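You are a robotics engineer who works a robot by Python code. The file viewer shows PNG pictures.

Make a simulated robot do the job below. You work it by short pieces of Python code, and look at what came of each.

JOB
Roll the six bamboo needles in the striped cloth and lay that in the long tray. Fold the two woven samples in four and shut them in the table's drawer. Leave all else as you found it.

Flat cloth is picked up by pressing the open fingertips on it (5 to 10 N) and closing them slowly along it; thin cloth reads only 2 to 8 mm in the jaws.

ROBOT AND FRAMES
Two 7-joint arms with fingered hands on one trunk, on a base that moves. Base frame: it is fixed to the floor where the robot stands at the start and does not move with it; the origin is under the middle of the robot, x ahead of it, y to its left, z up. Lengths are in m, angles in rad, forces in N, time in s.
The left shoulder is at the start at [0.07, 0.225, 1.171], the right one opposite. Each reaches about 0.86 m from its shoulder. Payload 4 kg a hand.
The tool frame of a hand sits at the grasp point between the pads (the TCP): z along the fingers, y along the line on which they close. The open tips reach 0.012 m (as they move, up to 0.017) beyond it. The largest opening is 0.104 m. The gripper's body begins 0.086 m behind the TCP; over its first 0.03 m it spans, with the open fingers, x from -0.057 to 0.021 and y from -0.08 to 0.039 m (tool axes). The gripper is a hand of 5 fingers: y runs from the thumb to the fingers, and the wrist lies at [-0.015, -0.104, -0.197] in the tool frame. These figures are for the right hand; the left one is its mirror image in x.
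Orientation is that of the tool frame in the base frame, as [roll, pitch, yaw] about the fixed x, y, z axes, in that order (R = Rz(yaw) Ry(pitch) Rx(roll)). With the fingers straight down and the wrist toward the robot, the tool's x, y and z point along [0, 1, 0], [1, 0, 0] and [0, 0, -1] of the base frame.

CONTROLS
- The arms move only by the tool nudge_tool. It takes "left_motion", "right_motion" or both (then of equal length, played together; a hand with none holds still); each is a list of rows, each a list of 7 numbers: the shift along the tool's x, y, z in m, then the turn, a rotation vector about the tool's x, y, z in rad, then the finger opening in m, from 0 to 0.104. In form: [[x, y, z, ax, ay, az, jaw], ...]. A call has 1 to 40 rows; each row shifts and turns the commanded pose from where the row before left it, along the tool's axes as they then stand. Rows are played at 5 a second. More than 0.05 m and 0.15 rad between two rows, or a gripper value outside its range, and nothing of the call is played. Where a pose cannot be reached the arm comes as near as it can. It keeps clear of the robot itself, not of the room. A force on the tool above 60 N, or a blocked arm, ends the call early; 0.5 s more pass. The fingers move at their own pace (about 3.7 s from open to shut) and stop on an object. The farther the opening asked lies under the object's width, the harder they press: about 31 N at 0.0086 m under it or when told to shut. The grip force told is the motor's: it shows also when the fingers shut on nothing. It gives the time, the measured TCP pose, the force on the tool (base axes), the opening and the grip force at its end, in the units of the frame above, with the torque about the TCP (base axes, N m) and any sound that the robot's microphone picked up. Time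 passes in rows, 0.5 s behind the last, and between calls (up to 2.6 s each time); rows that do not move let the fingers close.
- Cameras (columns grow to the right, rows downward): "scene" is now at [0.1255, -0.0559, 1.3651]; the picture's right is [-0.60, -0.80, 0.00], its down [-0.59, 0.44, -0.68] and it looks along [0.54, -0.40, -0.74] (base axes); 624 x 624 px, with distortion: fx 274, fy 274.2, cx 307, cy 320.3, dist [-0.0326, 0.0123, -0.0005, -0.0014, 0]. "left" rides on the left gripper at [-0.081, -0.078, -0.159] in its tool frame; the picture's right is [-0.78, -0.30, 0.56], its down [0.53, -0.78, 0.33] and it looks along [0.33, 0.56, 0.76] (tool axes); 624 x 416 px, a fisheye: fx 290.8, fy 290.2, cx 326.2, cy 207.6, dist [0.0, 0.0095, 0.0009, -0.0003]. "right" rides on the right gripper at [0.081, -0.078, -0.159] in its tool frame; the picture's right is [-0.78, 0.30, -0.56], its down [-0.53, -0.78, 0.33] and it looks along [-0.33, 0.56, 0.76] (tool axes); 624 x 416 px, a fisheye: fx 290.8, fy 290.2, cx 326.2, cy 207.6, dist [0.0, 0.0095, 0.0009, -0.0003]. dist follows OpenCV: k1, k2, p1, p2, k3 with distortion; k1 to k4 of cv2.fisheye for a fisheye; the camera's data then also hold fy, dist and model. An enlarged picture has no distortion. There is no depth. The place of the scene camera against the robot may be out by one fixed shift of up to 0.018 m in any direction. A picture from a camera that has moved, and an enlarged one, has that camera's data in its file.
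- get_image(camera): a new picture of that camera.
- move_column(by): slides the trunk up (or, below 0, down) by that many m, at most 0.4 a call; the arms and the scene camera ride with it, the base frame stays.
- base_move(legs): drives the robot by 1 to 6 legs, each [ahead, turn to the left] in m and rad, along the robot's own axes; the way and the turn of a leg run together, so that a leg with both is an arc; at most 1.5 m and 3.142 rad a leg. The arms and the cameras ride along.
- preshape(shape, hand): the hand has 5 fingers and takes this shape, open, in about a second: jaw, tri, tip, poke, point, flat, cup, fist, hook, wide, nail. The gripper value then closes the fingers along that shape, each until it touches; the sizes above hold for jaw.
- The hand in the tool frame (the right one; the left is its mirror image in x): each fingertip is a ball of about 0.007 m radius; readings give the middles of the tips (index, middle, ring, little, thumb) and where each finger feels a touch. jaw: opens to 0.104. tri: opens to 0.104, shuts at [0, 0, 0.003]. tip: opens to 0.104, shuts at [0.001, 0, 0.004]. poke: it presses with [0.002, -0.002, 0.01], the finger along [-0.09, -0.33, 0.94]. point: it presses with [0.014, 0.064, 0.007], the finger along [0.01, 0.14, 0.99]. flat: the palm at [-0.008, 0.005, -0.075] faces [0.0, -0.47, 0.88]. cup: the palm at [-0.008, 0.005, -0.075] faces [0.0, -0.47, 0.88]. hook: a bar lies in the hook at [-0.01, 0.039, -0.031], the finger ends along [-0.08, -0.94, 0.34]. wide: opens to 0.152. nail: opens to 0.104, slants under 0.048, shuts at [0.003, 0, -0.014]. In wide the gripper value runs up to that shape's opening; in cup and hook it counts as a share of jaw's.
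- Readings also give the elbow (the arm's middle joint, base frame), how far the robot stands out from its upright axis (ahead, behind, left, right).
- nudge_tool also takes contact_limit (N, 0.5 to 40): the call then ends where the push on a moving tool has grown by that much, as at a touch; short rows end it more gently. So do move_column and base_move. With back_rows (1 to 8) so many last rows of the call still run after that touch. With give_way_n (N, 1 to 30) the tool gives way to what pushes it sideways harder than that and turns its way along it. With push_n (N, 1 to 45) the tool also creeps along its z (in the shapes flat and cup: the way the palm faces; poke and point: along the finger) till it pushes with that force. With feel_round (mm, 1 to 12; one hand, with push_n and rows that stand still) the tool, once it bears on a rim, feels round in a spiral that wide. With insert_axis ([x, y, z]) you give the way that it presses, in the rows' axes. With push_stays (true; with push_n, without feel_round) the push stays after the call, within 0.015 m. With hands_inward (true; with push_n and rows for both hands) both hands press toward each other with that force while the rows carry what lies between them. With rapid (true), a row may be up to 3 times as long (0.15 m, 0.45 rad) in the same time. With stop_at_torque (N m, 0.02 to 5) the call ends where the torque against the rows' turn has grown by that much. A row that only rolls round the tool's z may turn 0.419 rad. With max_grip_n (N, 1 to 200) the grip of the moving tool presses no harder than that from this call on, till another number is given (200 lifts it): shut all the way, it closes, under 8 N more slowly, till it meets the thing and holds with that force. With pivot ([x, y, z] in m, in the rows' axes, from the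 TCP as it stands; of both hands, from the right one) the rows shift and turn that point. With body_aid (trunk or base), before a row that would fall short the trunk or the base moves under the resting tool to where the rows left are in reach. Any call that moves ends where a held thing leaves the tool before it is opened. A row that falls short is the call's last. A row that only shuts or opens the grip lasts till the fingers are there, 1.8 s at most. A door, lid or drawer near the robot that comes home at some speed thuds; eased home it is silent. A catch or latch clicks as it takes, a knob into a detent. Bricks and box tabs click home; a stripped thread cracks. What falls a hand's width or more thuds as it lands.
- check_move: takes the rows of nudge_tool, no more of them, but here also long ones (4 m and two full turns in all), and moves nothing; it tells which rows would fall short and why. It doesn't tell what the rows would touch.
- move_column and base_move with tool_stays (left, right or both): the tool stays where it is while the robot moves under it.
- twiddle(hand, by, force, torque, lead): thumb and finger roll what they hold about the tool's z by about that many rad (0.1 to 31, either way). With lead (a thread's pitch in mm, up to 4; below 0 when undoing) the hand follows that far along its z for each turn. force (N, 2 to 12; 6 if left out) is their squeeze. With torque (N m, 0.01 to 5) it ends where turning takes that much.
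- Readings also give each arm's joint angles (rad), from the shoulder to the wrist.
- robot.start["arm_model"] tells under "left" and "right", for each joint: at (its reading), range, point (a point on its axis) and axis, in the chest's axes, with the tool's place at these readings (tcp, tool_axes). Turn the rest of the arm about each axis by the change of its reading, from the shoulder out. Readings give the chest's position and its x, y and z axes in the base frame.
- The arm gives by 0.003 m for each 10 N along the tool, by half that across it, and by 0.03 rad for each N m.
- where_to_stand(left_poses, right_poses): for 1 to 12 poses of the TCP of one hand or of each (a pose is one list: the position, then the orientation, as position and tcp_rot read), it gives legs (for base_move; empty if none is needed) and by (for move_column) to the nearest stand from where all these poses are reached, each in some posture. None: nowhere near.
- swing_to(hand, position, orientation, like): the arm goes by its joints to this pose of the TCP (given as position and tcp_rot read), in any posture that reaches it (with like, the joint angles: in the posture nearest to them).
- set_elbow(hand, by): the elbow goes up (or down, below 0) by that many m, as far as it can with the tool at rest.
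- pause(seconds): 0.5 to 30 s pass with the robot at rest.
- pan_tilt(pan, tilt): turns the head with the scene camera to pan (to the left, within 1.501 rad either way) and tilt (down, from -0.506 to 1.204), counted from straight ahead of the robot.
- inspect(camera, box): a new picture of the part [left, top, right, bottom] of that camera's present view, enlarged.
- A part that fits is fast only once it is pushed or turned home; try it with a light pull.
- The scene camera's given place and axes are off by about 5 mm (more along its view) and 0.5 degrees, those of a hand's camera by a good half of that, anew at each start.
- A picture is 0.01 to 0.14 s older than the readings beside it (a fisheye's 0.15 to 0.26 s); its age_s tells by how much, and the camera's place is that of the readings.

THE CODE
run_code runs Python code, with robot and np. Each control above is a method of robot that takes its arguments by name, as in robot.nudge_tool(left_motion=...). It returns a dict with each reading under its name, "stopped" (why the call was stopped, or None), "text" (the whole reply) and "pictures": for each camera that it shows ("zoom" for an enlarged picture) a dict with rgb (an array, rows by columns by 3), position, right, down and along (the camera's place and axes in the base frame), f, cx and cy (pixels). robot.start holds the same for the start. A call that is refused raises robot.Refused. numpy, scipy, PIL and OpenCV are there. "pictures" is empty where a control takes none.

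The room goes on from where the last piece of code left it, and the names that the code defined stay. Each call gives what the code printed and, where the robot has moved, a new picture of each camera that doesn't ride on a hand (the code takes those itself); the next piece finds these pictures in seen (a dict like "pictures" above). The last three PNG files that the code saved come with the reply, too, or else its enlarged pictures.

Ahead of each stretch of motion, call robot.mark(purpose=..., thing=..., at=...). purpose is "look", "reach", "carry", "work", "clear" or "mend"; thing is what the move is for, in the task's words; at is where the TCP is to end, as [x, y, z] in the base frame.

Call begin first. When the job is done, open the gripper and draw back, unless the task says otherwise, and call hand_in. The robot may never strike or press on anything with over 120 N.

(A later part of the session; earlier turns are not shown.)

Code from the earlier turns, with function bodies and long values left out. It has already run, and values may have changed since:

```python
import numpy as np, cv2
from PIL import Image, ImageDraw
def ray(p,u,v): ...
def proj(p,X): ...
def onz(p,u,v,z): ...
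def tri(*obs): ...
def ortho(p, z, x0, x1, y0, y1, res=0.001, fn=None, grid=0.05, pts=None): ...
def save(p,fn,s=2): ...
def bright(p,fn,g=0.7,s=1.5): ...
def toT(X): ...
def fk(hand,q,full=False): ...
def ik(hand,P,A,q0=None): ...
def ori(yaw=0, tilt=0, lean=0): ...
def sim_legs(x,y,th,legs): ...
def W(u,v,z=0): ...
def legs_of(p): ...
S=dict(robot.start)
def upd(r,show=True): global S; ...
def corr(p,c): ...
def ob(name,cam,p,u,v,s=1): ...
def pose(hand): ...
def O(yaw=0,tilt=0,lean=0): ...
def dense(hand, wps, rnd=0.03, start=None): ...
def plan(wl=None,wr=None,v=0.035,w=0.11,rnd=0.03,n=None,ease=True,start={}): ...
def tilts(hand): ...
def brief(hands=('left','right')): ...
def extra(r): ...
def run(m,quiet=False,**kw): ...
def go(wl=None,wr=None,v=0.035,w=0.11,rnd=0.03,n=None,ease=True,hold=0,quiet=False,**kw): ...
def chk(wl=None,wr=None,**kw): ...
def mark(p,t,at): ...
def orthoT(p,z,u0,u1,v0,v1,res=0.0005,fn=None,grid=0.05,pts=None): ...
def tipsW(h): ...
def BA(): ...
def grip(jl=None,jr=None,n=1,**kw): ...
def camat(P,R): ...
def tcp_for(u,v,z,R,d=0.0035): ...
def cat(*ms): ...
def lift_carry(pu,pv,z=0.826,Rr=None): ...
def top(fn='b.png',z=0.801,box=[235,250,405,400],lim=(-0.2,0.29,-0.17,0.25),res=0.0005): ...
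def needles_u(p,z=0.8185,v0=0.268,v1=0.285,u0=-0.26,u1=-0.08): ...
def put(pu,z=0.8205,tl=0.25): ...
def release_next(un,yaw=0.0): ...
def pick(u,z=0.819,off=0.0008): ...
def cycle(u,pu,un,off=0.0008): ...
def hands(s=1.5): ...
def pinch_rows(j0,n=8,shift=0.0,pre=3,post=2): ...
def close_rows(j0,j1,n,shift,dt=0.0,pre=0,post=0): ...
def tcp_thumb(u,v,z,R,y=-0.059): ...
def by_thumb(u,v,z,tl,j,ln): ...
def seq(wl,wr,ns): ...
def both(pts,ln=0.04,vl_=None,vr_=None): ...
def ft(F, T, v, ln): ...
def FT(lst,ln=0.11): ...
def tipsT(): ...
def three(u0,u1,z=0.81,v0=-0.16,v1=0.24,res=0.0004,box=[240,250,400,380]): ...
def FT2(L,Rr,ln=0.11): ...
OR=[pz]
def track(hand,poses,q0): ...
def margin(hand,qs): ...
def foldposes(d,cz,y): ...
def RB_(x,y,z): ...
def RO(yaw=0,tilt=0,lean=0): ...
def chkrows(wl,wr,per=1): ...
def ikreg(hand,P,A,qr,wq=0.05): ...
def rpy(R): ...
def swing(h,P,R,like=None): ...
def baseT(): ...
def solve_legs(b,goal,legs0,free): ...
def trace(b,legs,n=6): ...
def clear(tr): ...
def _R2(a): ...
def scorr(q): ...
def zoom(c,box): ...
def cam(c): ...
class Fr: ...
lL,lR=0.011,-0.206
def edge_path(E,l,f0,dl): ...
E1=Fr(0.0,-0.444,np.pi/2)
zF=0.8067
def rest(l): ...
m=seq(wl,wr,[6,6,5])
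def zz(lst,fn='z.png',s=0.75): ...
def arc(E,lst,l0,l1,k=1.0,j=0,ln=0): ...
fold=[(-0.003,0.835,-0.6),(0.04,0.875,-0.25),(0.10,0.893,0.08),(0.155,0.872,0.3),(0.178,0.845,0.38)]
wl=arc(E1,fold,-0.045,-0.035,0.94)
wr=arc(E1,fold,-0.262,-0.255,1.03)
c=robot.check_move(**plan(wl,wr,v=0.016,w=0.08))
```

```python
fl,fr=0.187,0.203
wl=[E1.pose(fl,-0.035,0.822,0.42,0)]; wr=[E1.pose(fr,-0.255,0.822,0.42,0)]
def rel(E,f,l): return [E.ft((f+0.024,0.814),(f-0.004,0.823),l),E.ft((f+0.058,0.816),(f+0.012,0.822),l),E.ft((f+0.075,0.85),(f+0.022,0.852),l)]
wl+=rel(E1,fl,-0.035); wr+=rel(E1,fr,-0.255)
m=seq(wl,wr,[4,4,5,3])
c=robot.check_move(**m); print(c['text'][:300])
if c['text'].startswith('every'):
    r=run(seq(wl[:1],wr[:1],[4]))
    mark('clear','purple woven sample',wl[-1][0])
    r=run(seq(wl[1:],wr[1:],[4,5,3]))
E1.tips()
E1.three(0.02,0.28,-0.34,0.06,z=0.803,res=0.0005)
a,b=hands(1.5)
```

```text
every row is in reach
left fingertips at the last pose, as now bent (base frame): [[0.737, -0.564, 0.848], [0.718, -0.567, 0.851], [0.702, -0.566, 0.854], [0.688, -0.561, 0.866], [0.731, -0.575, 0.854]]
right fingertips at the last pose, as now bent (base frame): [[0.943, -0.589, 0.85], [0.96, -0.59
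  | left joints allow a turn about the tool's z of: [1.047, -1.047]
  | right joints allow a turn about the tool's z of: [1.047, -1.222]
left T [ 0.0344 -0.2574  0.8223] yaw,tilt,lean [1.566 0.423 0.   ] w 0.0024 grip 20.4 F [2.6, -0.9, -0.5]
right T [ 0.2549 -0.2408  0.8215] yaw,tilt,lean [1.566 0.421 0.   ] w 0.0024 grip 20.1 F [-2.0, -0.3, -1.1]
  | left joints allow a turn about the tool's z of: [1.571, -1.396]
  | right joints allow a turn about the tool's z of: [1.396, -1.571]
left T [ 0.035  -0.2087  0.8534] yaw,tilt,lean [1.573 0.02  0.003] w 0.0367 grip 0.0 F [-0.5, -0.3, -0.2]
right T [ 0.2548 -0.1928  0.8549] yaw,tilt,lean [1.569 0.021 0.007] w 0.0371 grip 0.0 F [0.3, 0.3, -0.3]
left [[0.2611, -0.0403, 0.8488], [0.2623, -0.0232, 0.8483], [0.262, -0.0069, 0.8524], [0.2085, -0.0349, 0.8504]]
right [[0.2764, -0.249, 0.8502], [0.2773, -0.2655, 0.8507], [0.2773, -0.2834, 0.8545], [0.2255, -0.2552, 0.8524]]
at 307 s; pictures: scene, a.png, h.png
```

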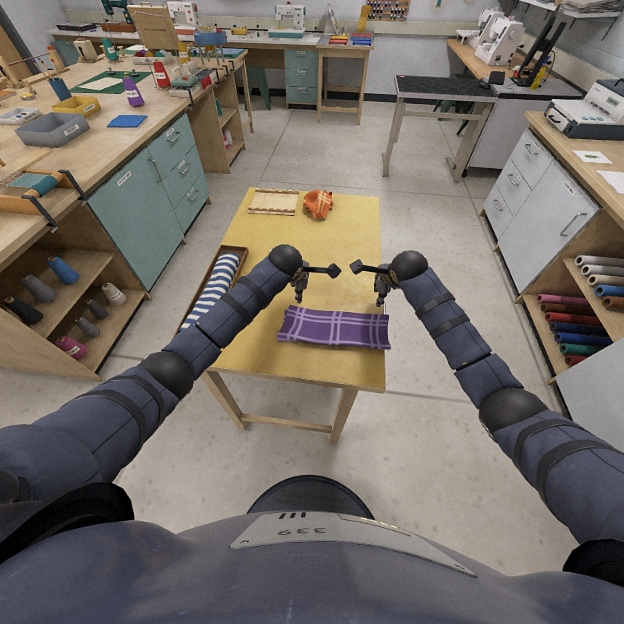

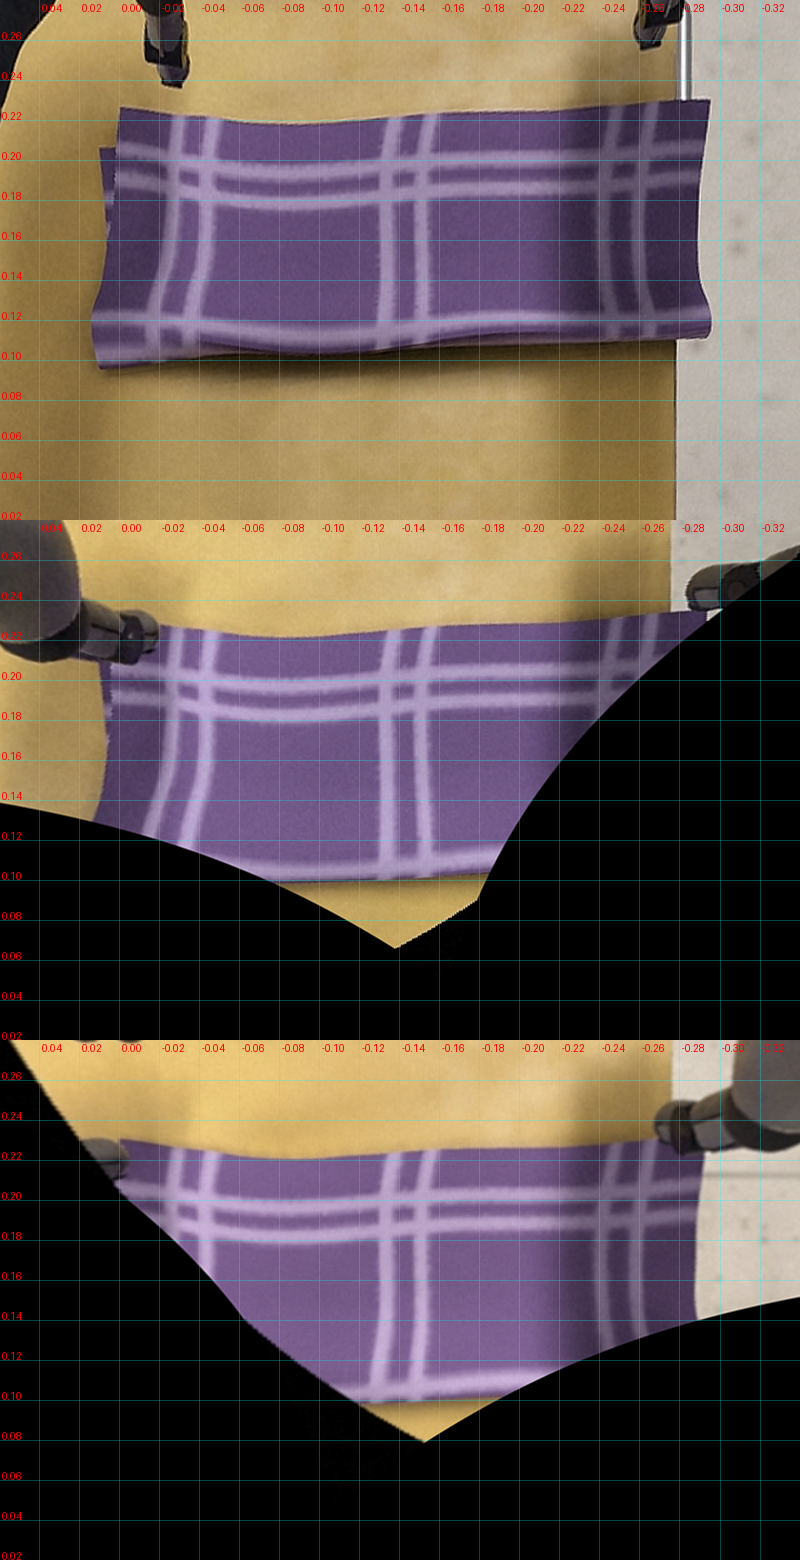

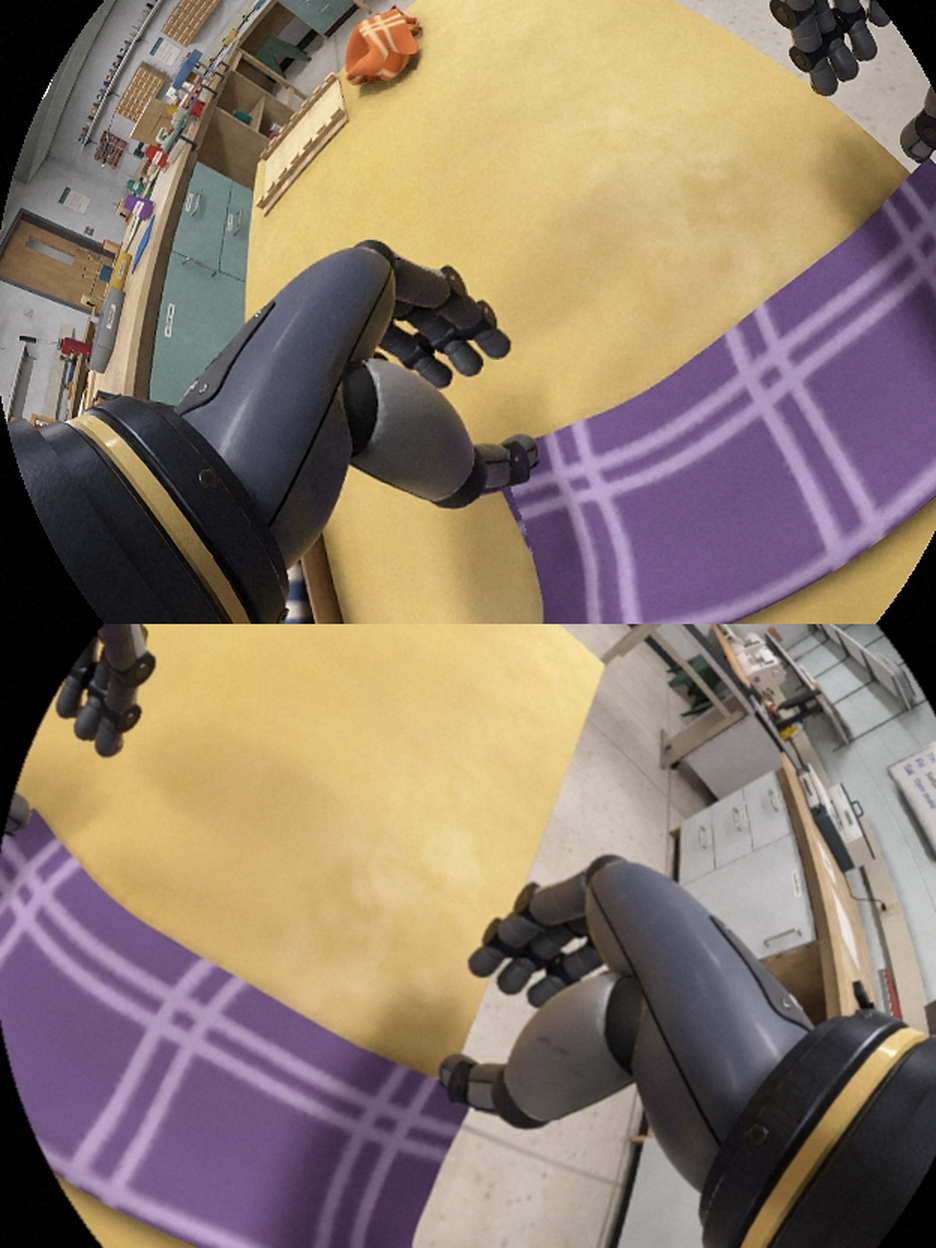

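```python
wl=[(RB_(0.52,0.15,0.95),RO(0,-0.5,0),0.05)]; wr=[(RB_(0.52,-0.15,0.95),RO(0,-0.5,0),0.05)]
c=robot.check_move(**plan(wl,wr)); print(c['text'][:100])
mark('reach','purple woven sample',W(0.27,-0.27,0.95))
if c['text'].startswith('every'):
    r=go(wl,wr,v=0.035,w=0.12)
    print(S['left_elbow'],S['right_elbow'],S['stands out'])
    b=baseT()
    legs=solve_legs(b,np.array([0.70,-0.05,np.pi]),[[0.0,-1.5],[0.2,0],[0.7,1.45],[0.25,0],[0.18,1.57]],[(1,0),(3,0),(4,1)])
    print(legs); tr=trace(b,legs); print(np.c_[tr,clear(tr)].round(2)[2::3])
    if clear(tr).min()>0.36 and tr[:,0].max()<0.88:
        r=upd(robot.base_move(legs=legs[:3])); print(r['stopped'],baseT())
```

```text
every row is in reach
left fingertips at the last pose, as now bent (base frame): [[0.66, -0.671, 0.
  | left joints allow a turn about the tool's z of: [5.236, -1.222]
  | right joints allow a turn about the tool's z of: [1.222, -5.236]
left T [-0.0194 -0.3411  0.9502] yaw,tilt,lean [ 1.615 -0.5   -0.003] w 0.049 grip 0.0 F [-0.3, 0.1, -0.4]
right T [ 0.2805 -0.3266  0.9502] yaw,tilt,lean [ 1.624 -0.5   -0.003] w 0.049 grip 0.1 F [0.0, 0.5, -1.1]
[0.36, -1.032, 0.975] [1.127, -1.145, 0.967] [0.56, 0.27, 0.47, 0.46]
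[[0.0, -1.5], [0.23482105330054423, 0.0], [0.7, 1.45], [0.1819699417959685, 0.0], [0.18, 1.5719926547600622]]
[[ 0.16 -0.85  0.87  0.41]
 [ 0.16 -0.85  0.12  0.41]
 [ 0.27 -0.84  0.12  0.4 ]
 [ 0.39 -0.83  0.12  0.4 ]
 [ 0.69 -0.67  0.84  0.47]
 [ 0.81 -0.35  1.57  0.54]
 [ 0.81 -0.26  1.57  0.54]
 [ 0.81 -0.16  1.57  0.54]
 [ 0.78 -0.08  2.36  0.5 ]
 [ 0.7  -0.05  3.14  0.42]]
None [ 0.8026 -0.3563  1.5506]
at 319 s; pictures: scene
```

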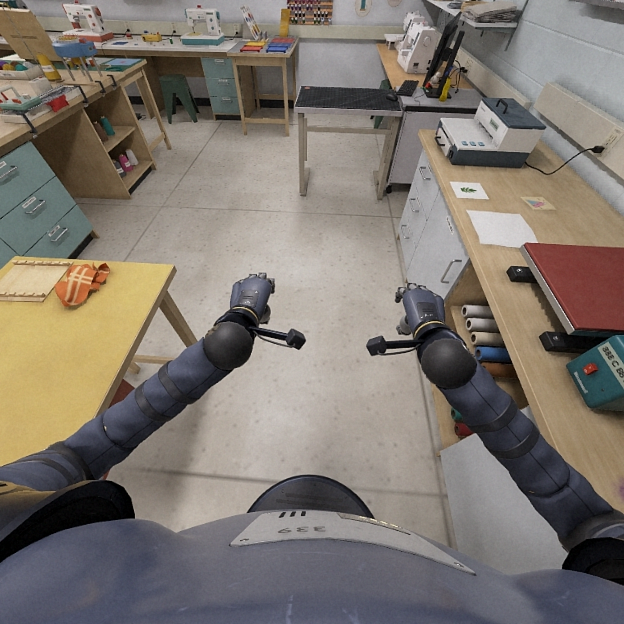

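```python
pz=zoom('scene',[40,245,130,325]); OR.append(pz); save(pz,'z.png',1.5)
b=baseT()
legs=solve_legs(b,np.array([0.70,-0.05,np.pi]),[[0.18,0],[0.18,1.57]],[(0,0),(1,0),(1,1)])
print(legs)
r=upd(robot.base_move(legs=legs)); print(r['stopped'],baseT())
a,b_=hands(1.5)
```

```text
[[0.19752611575073023, 0.0], [0.16969246579371072, 1.5909926301145108]]
None [ 0.7027 -0.0523  3.0986]
at 324 s; pictures: scene, z.png, h.png
```

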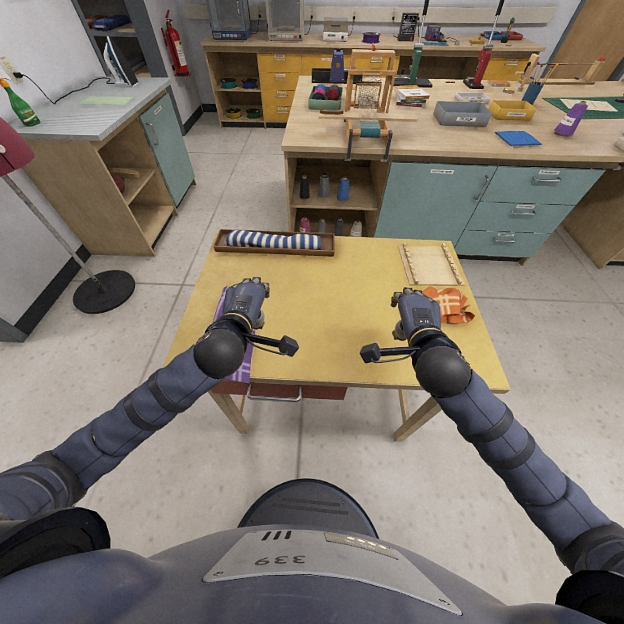

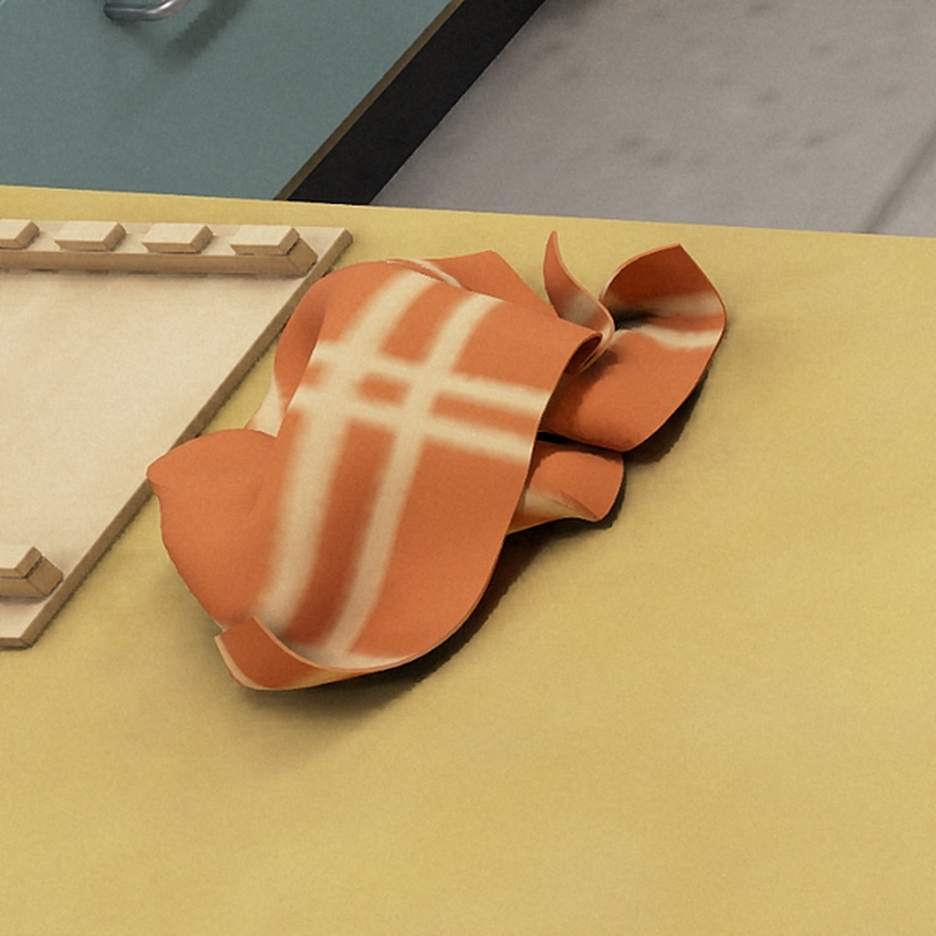

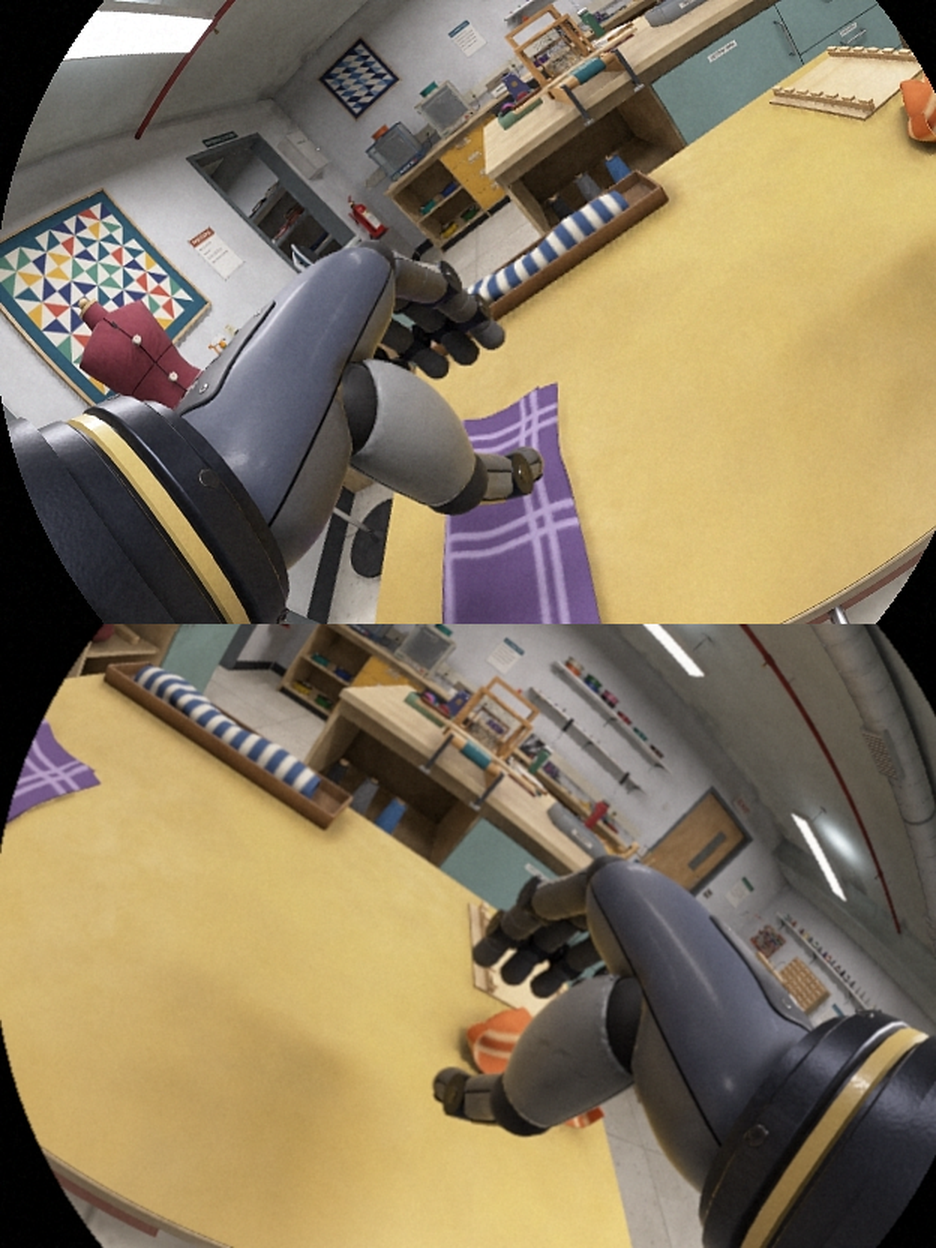

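```python
E2=Fr(0.277,0.0,np.pi)
E2.three(-0.06,0.36,-0.10,0.48,z=0.802,res=0.0007,cams=('scene','left'))
pd=zoom('scene',[195,340,365,430]); save(pd,'z.png',1.5)
pz=zoom('scene',[400,265,490,345]); OR.append(pz); save(pz,'b.png',1.5)
```

```text
at 324 s; pictures: a.png, z.png, b.png
```

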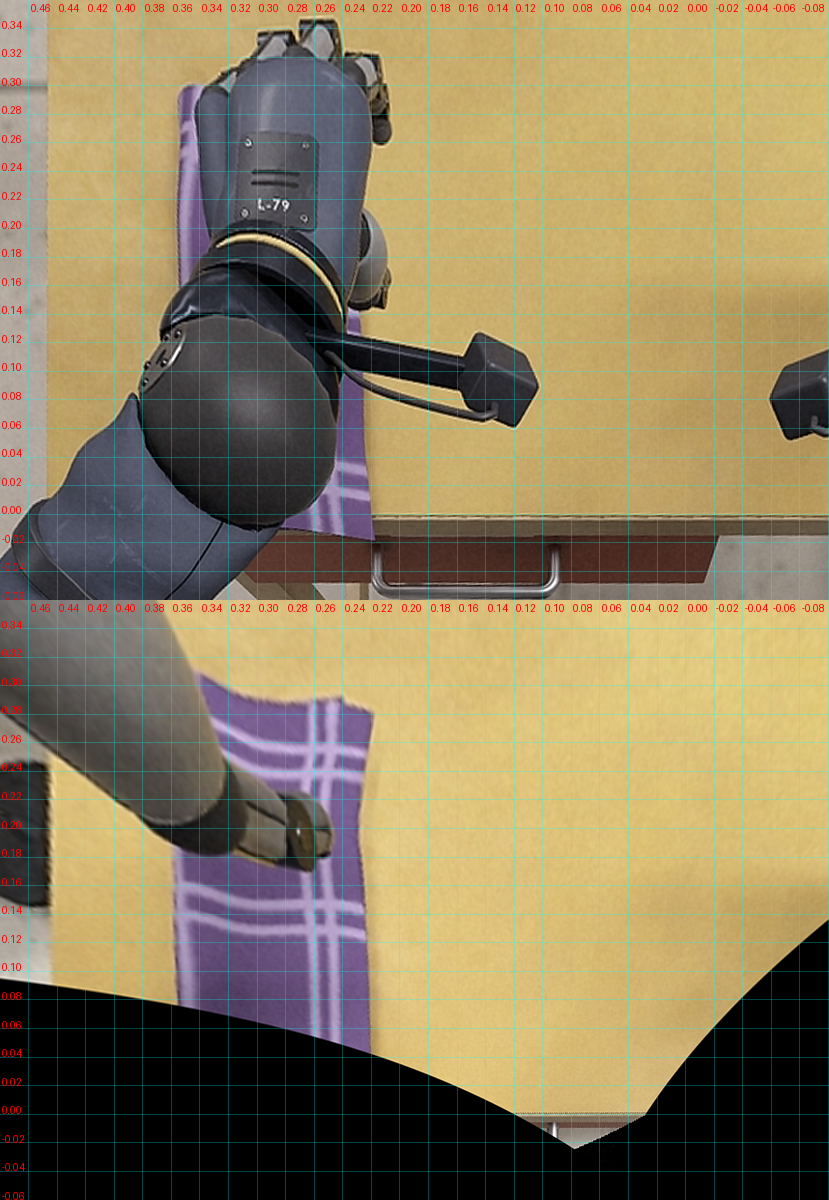

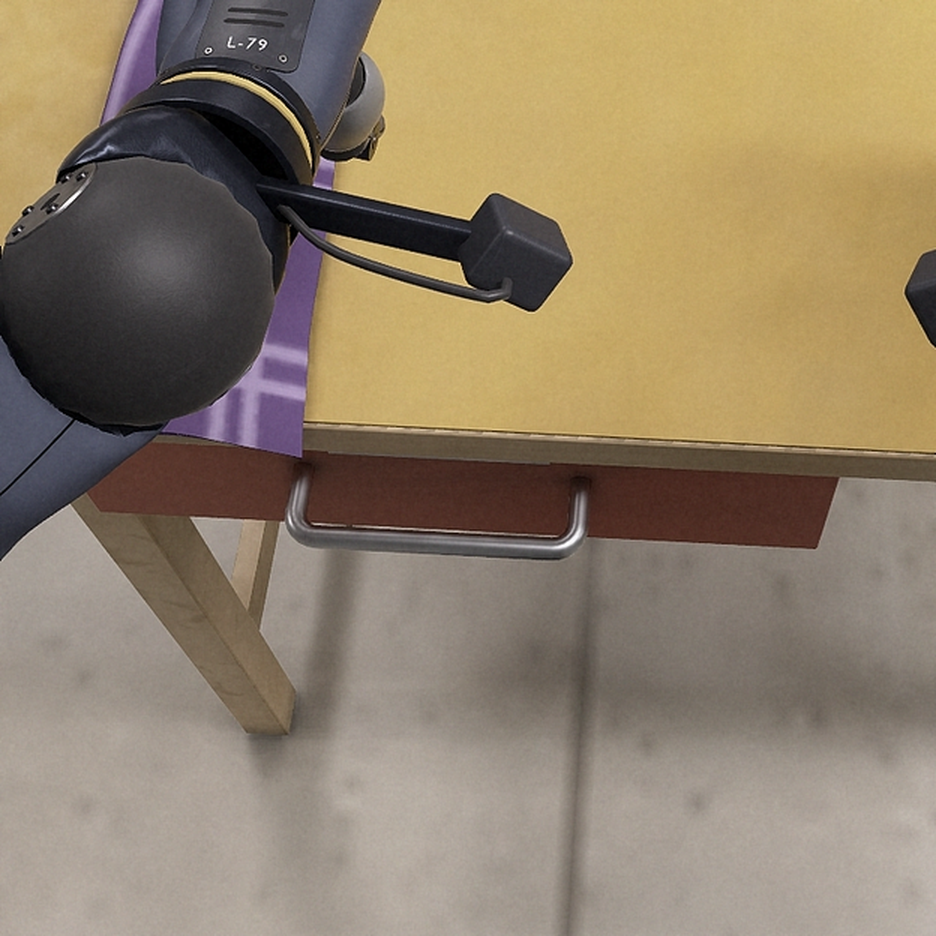

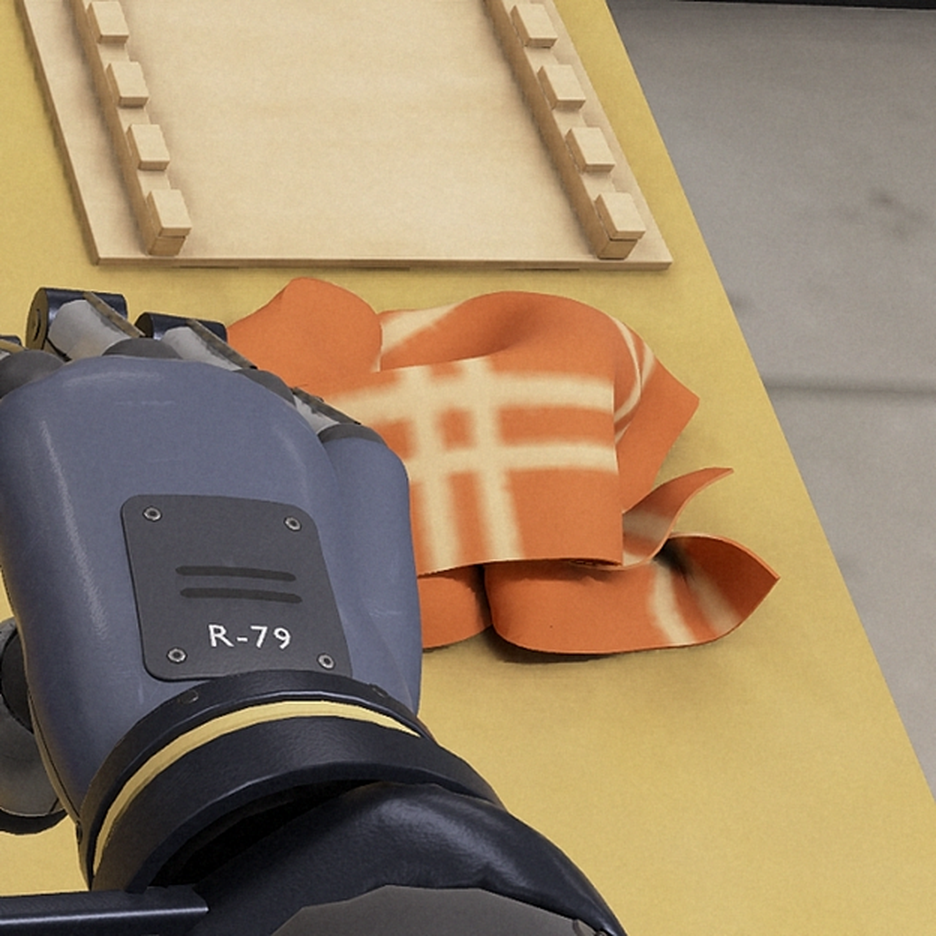

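```python
lp=0.266
aL=[E2.ft((0.020,0.875),(-0.030,0.840),lp),E2.ft((0.018,0.840),(-0.036,0.795),lp),E2.ft((0.016,0.814),(-0.022,0.778),lp)]
fold=[(0.0,0.84,-0.6),(0.05,0.90,-0.3),(0.13,0.92,0.0),(0.22,0.88,0.25),(0.26,0.825,0.35),(0.31,0.85,0.0)]
chkrows(aL+[E2.ft((-0.003,0.808),(-0.014,0.798),lp)]+[E2.pose(f,lp,z,t,0) for f,z,t in fold],None)
c=robot.check_move(**plan(aL,None,v=0.025,rnd=0.02)); print(c['text'][:100])
mark('reach','purple woven sample',aL[-1][0])
if c['text'].startswith('every'):
    r=go(aL,None,v=0.025,rnd=0.02)
E2.tips(['left'])
E2.three(-0.06,0.36,0.14,0.44,z=0.803,res=0.0005,cams=('scene','left'),ax=1)
I=zz([('left',[230,170,430,370]),('right',[0,0,200,200])])
```

```text
every row is in reach
every row is in reach
left fingertips at the last pose, as now bent (base frame): [[0.937, -0.665, 0
  | left joints allow a turn about the tool's z of: [1.571, -1.745]
left T [ 0.2819 -0.2659  0.7985] yaw,tilt,lean [ 3.14  -0.774  0.   ] w 0.0381 grip 0.1 F [-0.6, -2.0, 0.2]
left [[0.0167, 0.2597, 0.8136], [0.0168, 0.2767, 0.8142], [0.0134, 0.2939, 0.8172], [-0.0212, 0.2658, 0.7806]]
at 327 s; pictures: scene, a.png, z.png
```

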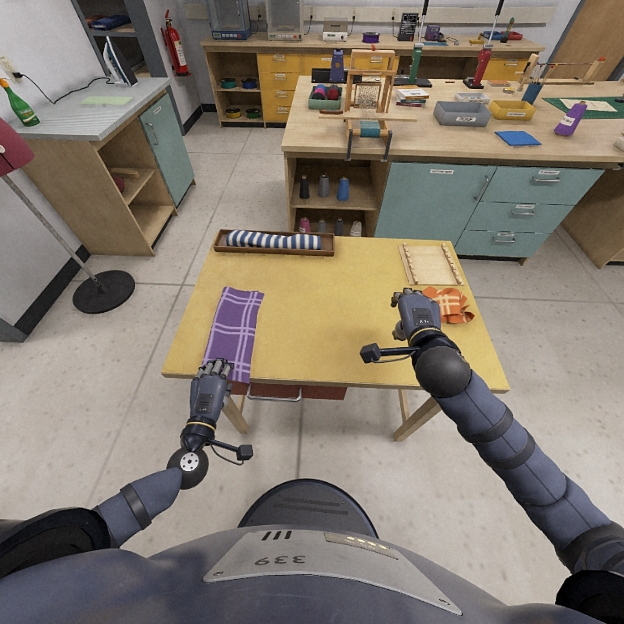

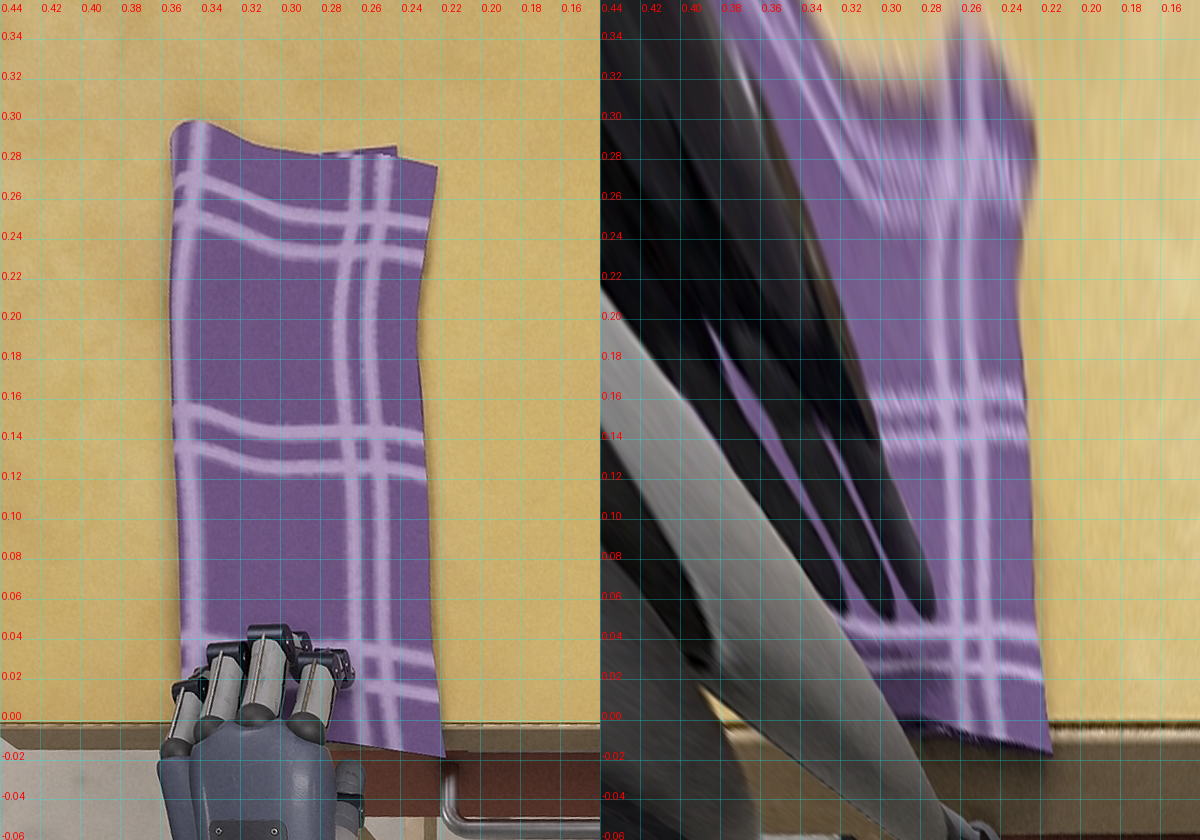

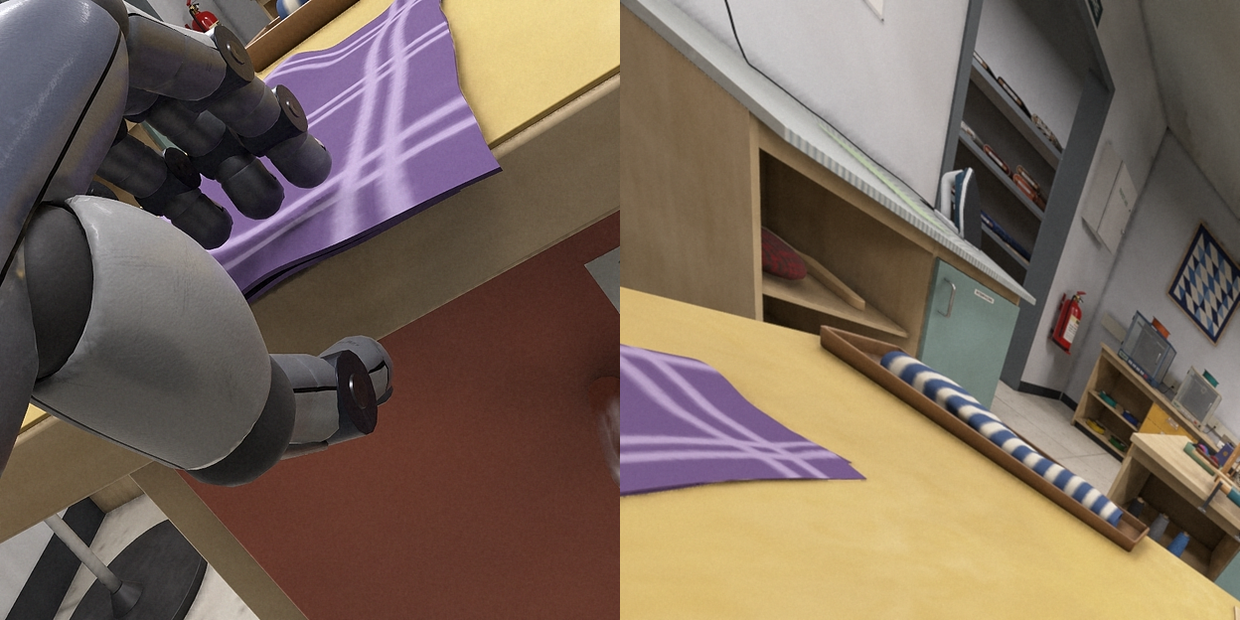

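```python
zF2=0.8078
wl=[E2.ft((0.020,zF2),(-0.017,0.779),lp),E2.ft((0.005,zF2),(-0.015,0.787),lp)]
mark('work','purple woven sample',E2.P(-0.01,lp,0.805))
r=run(seq(wl,None,[3,6]),max_grip_n=20)
E2.tips(['left'])
E2.three(-0.06,0.36,0.14,0.44,z=0.803,res=0.0005,cams=('scene',),ax=1)
I=zz([('left',[260,190,420,350])])
```

```text
| left_touch: [-, -, -, -, [0.0012, -0.0009, 0.0062]]
  | left joints allow a turn about the tool's z of: [5.061, -1.745]
left T [ 0.2853 -0.2652  0.802 ] yaw,tilt,lean [-3.141 -0.849  0.004] w 0.0157 grip 14.7 F [-1.1, -2.2, 4.2]
left [[0.0023, 0.259, 0.8097], [0.0024, 0.2765, 0.8105], [0.0002, 0.2938, 0.8103], [-0.0101, 0.264, 0.8011]]
at 330 s; pictures: scene, a.png, z.png
```

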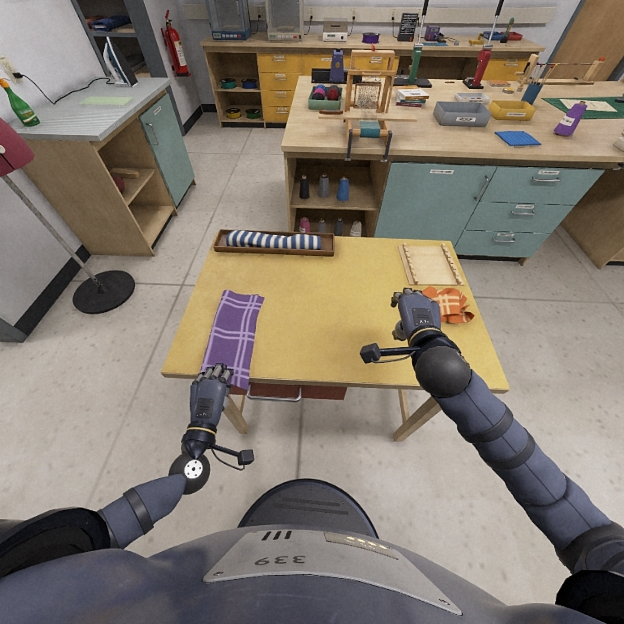

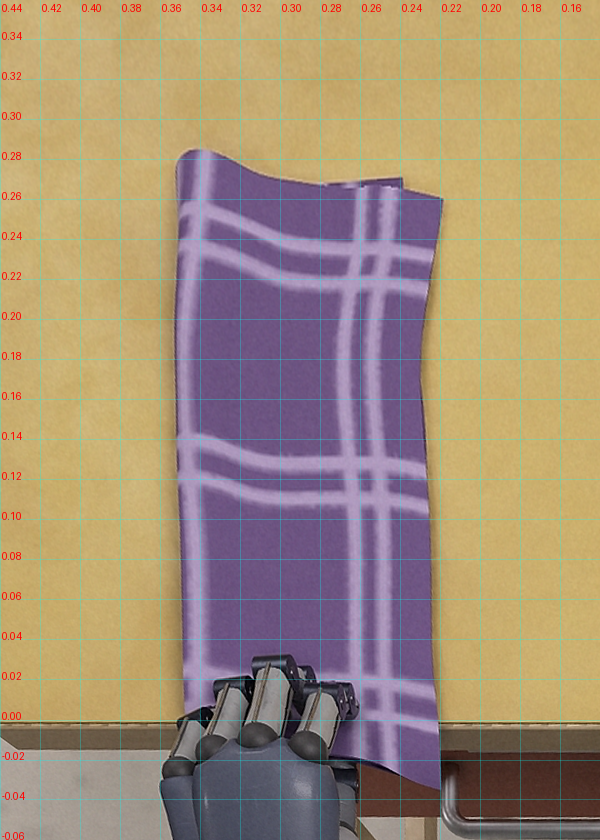

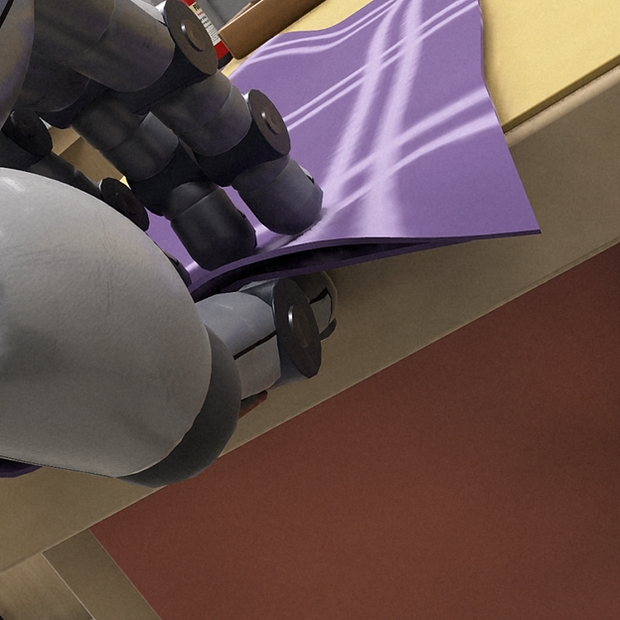

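```python
w=E2.ft((-0.003,0.8095),(-0.014,0.799),lp); w=(w[0],w[1],0.0)
m=seq([w],None,[3]); m['left_motion']+=[[0,0,0,0,0,0,0.0]]*2
r=run(m,max_grip_n=20)
fold=[(-0.006,0.84,-0.6),(0.035,0.892,-0.25),(0.11,0.915,0.08),(0.185,0.888,0.3),(0.212,0.855,0.38)]
wl=arc(E2,fold,lp,lp+0.004)
c=robot.check_move(**plan(wl,None,v=0.016,w=0.08)); print(c['text'][:100])
mark('work','purple woven sample',E2.P(0.235,lp,0.828))
if c['text'].startswith('every') and S['left_width']>0.003:
    r=go(wl,None,v=0.016,w=0.08,rnd=0.02)
E2.tips(['left'])
E2.three(0.04,0.32,0.16,0.42,z=0.803,res=0.0005,cams=('scene','left'),ax=1)
a,b=hands(1.5)
save(zoom('scene',[180,260,290,370]),'z.png',1.2)
```

```text
| left_mean force: [-1.53, -1.54, 1.77]
  | right_mean force: [-0.86, 0.44, -1.41]
  | left joints allow a turn about the tool's z of: [1.571, -1.745]
left T [ 0.2867 -0.266   0.8051] yaw,tilt,lean [ 3.141 -0.795 -0.004] w 0.0053 grip 12.6 F [-1.5, -1.8, 2.4]
every row is in reach
left fingertips at the last pose, as now bent (base frame): [[0.741, -0.634, 0
  | left joints allow a turn about the tool's z of: [1.047, -1.396]
left T [ 0.0647 -0.2708  0.8535] yaw,tilt,lean [-3.14   0.384  0.   ] w 0.001 grip 20.4 F [1.0, 0.9, 1.1]
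left [[0.2197, 0.2665, 0.846], [0.218, 0.2822, 0.8469], [0.214, 0.2984, 0.8529], [0.2081, 0.2712, 0.8528]]
at 337 s; pictures: scene, a.png, h.png, z.png
```

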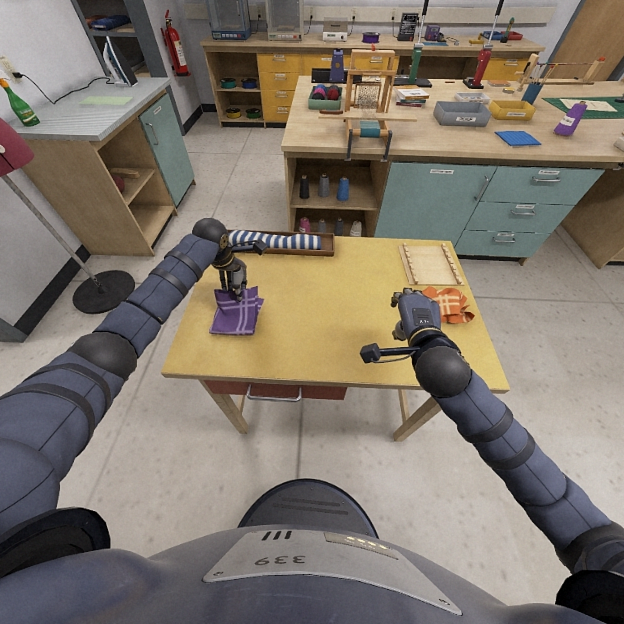

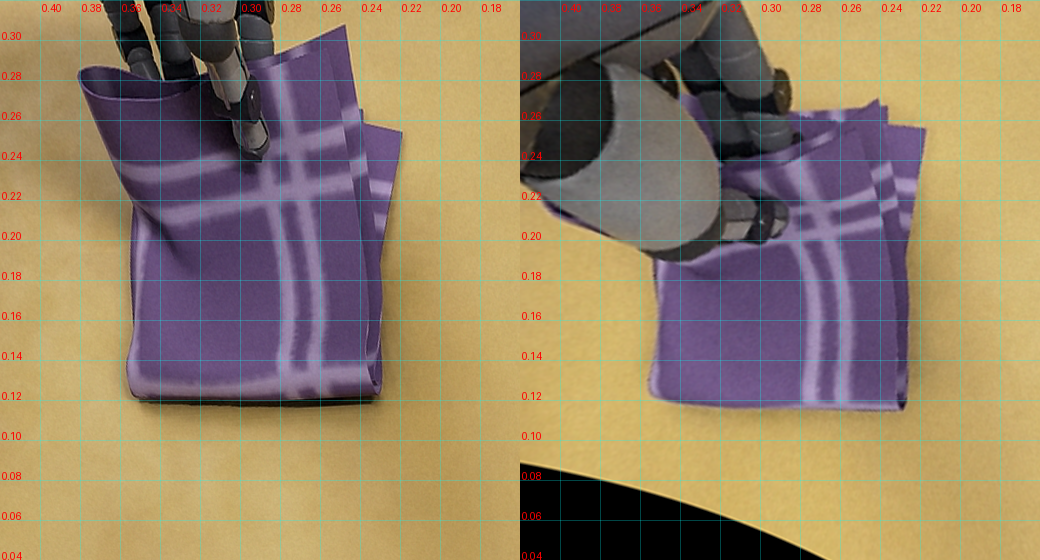

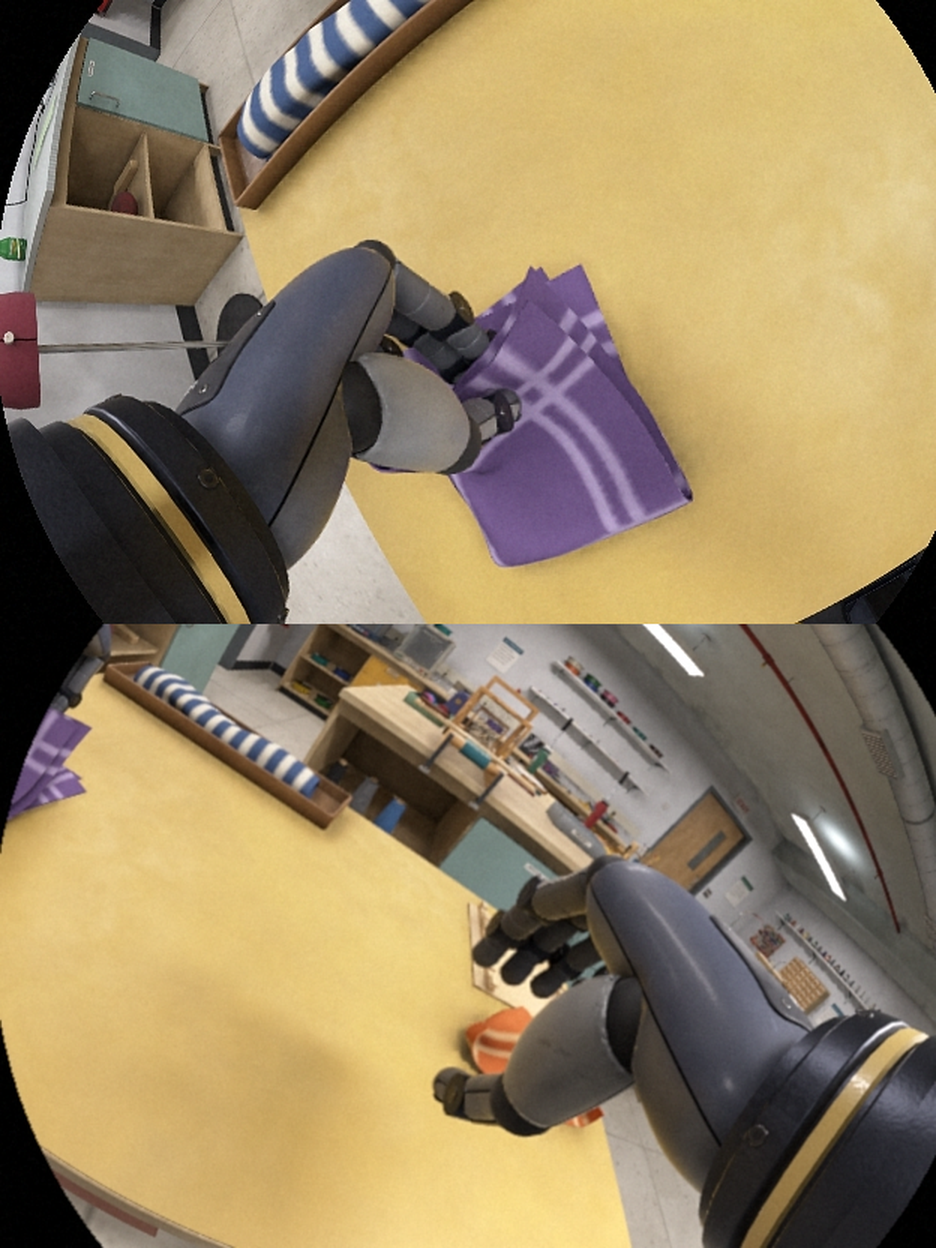

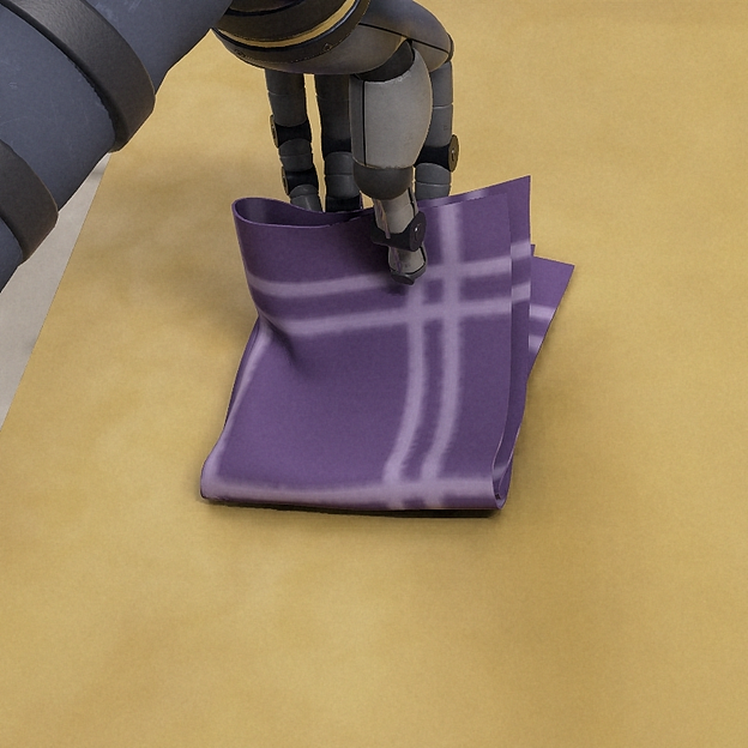

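```python
f=0.232; l=lp+0.002
wl=[E2.pose(f,l,0.830,0.42,0),E2.ft((f+0.024,0.822),(f-0.004,0.831),l),E2.ft((f+0.060,0.824),(f+0.008,0.831),l),E2.ft((f+0.068,0.865),(f+0.010,0.868),l)]
c=robot.check_move(**seq(wl,None,[4,4,5,3])); print(c['text'][:100])
if c['text'].startswith('every'):
    r=run(seq(wl[:1],None,[4]))
    mark('clear','purple woven sample',wl[-1][0])
    r=run(seq(wl[1:],None,[4,5,3]))
E2.tips(['left'])
E2.three(0.04,0.32,0.16,0.42,z=0.806,res=0.0005,cams=('scene','left'),ax=1)
save(zoom('scene',[180,260,290,370]),'z.png',1.2)
```

```text
every row is in reach
left fingertips at the last pose, as now bent (base frame): [[0.681, -0.622, 0
  | left joints allow a turn about the tool's z of: [0.698, -1.047]
left T [ 0.0457 -0.2687  0.8294] yaw,tilt,lean [-3.14   0.421  0.005] w 0.001 grip 20.5 F [1.2, 0.6, 0.1]
  | left joints allow a turn about the tool's z of: [1.222, -1.396]
left T [ 0.0052 -0.2685  0.8704] yaw,tilt,lean [3.14  0.037 0.   ] w 0.0423 grip 0.1 F [-0.4, 0.0, -0.8]
left [[0.3005, 0.2624, 0.865], [0.301, 0.2795, 0.8656], [0.3002, 0.2965, 0.8697], [0.243, 0.2706, 0.8685]]
at 341 s; pictures: scene, a.png, z.png
```

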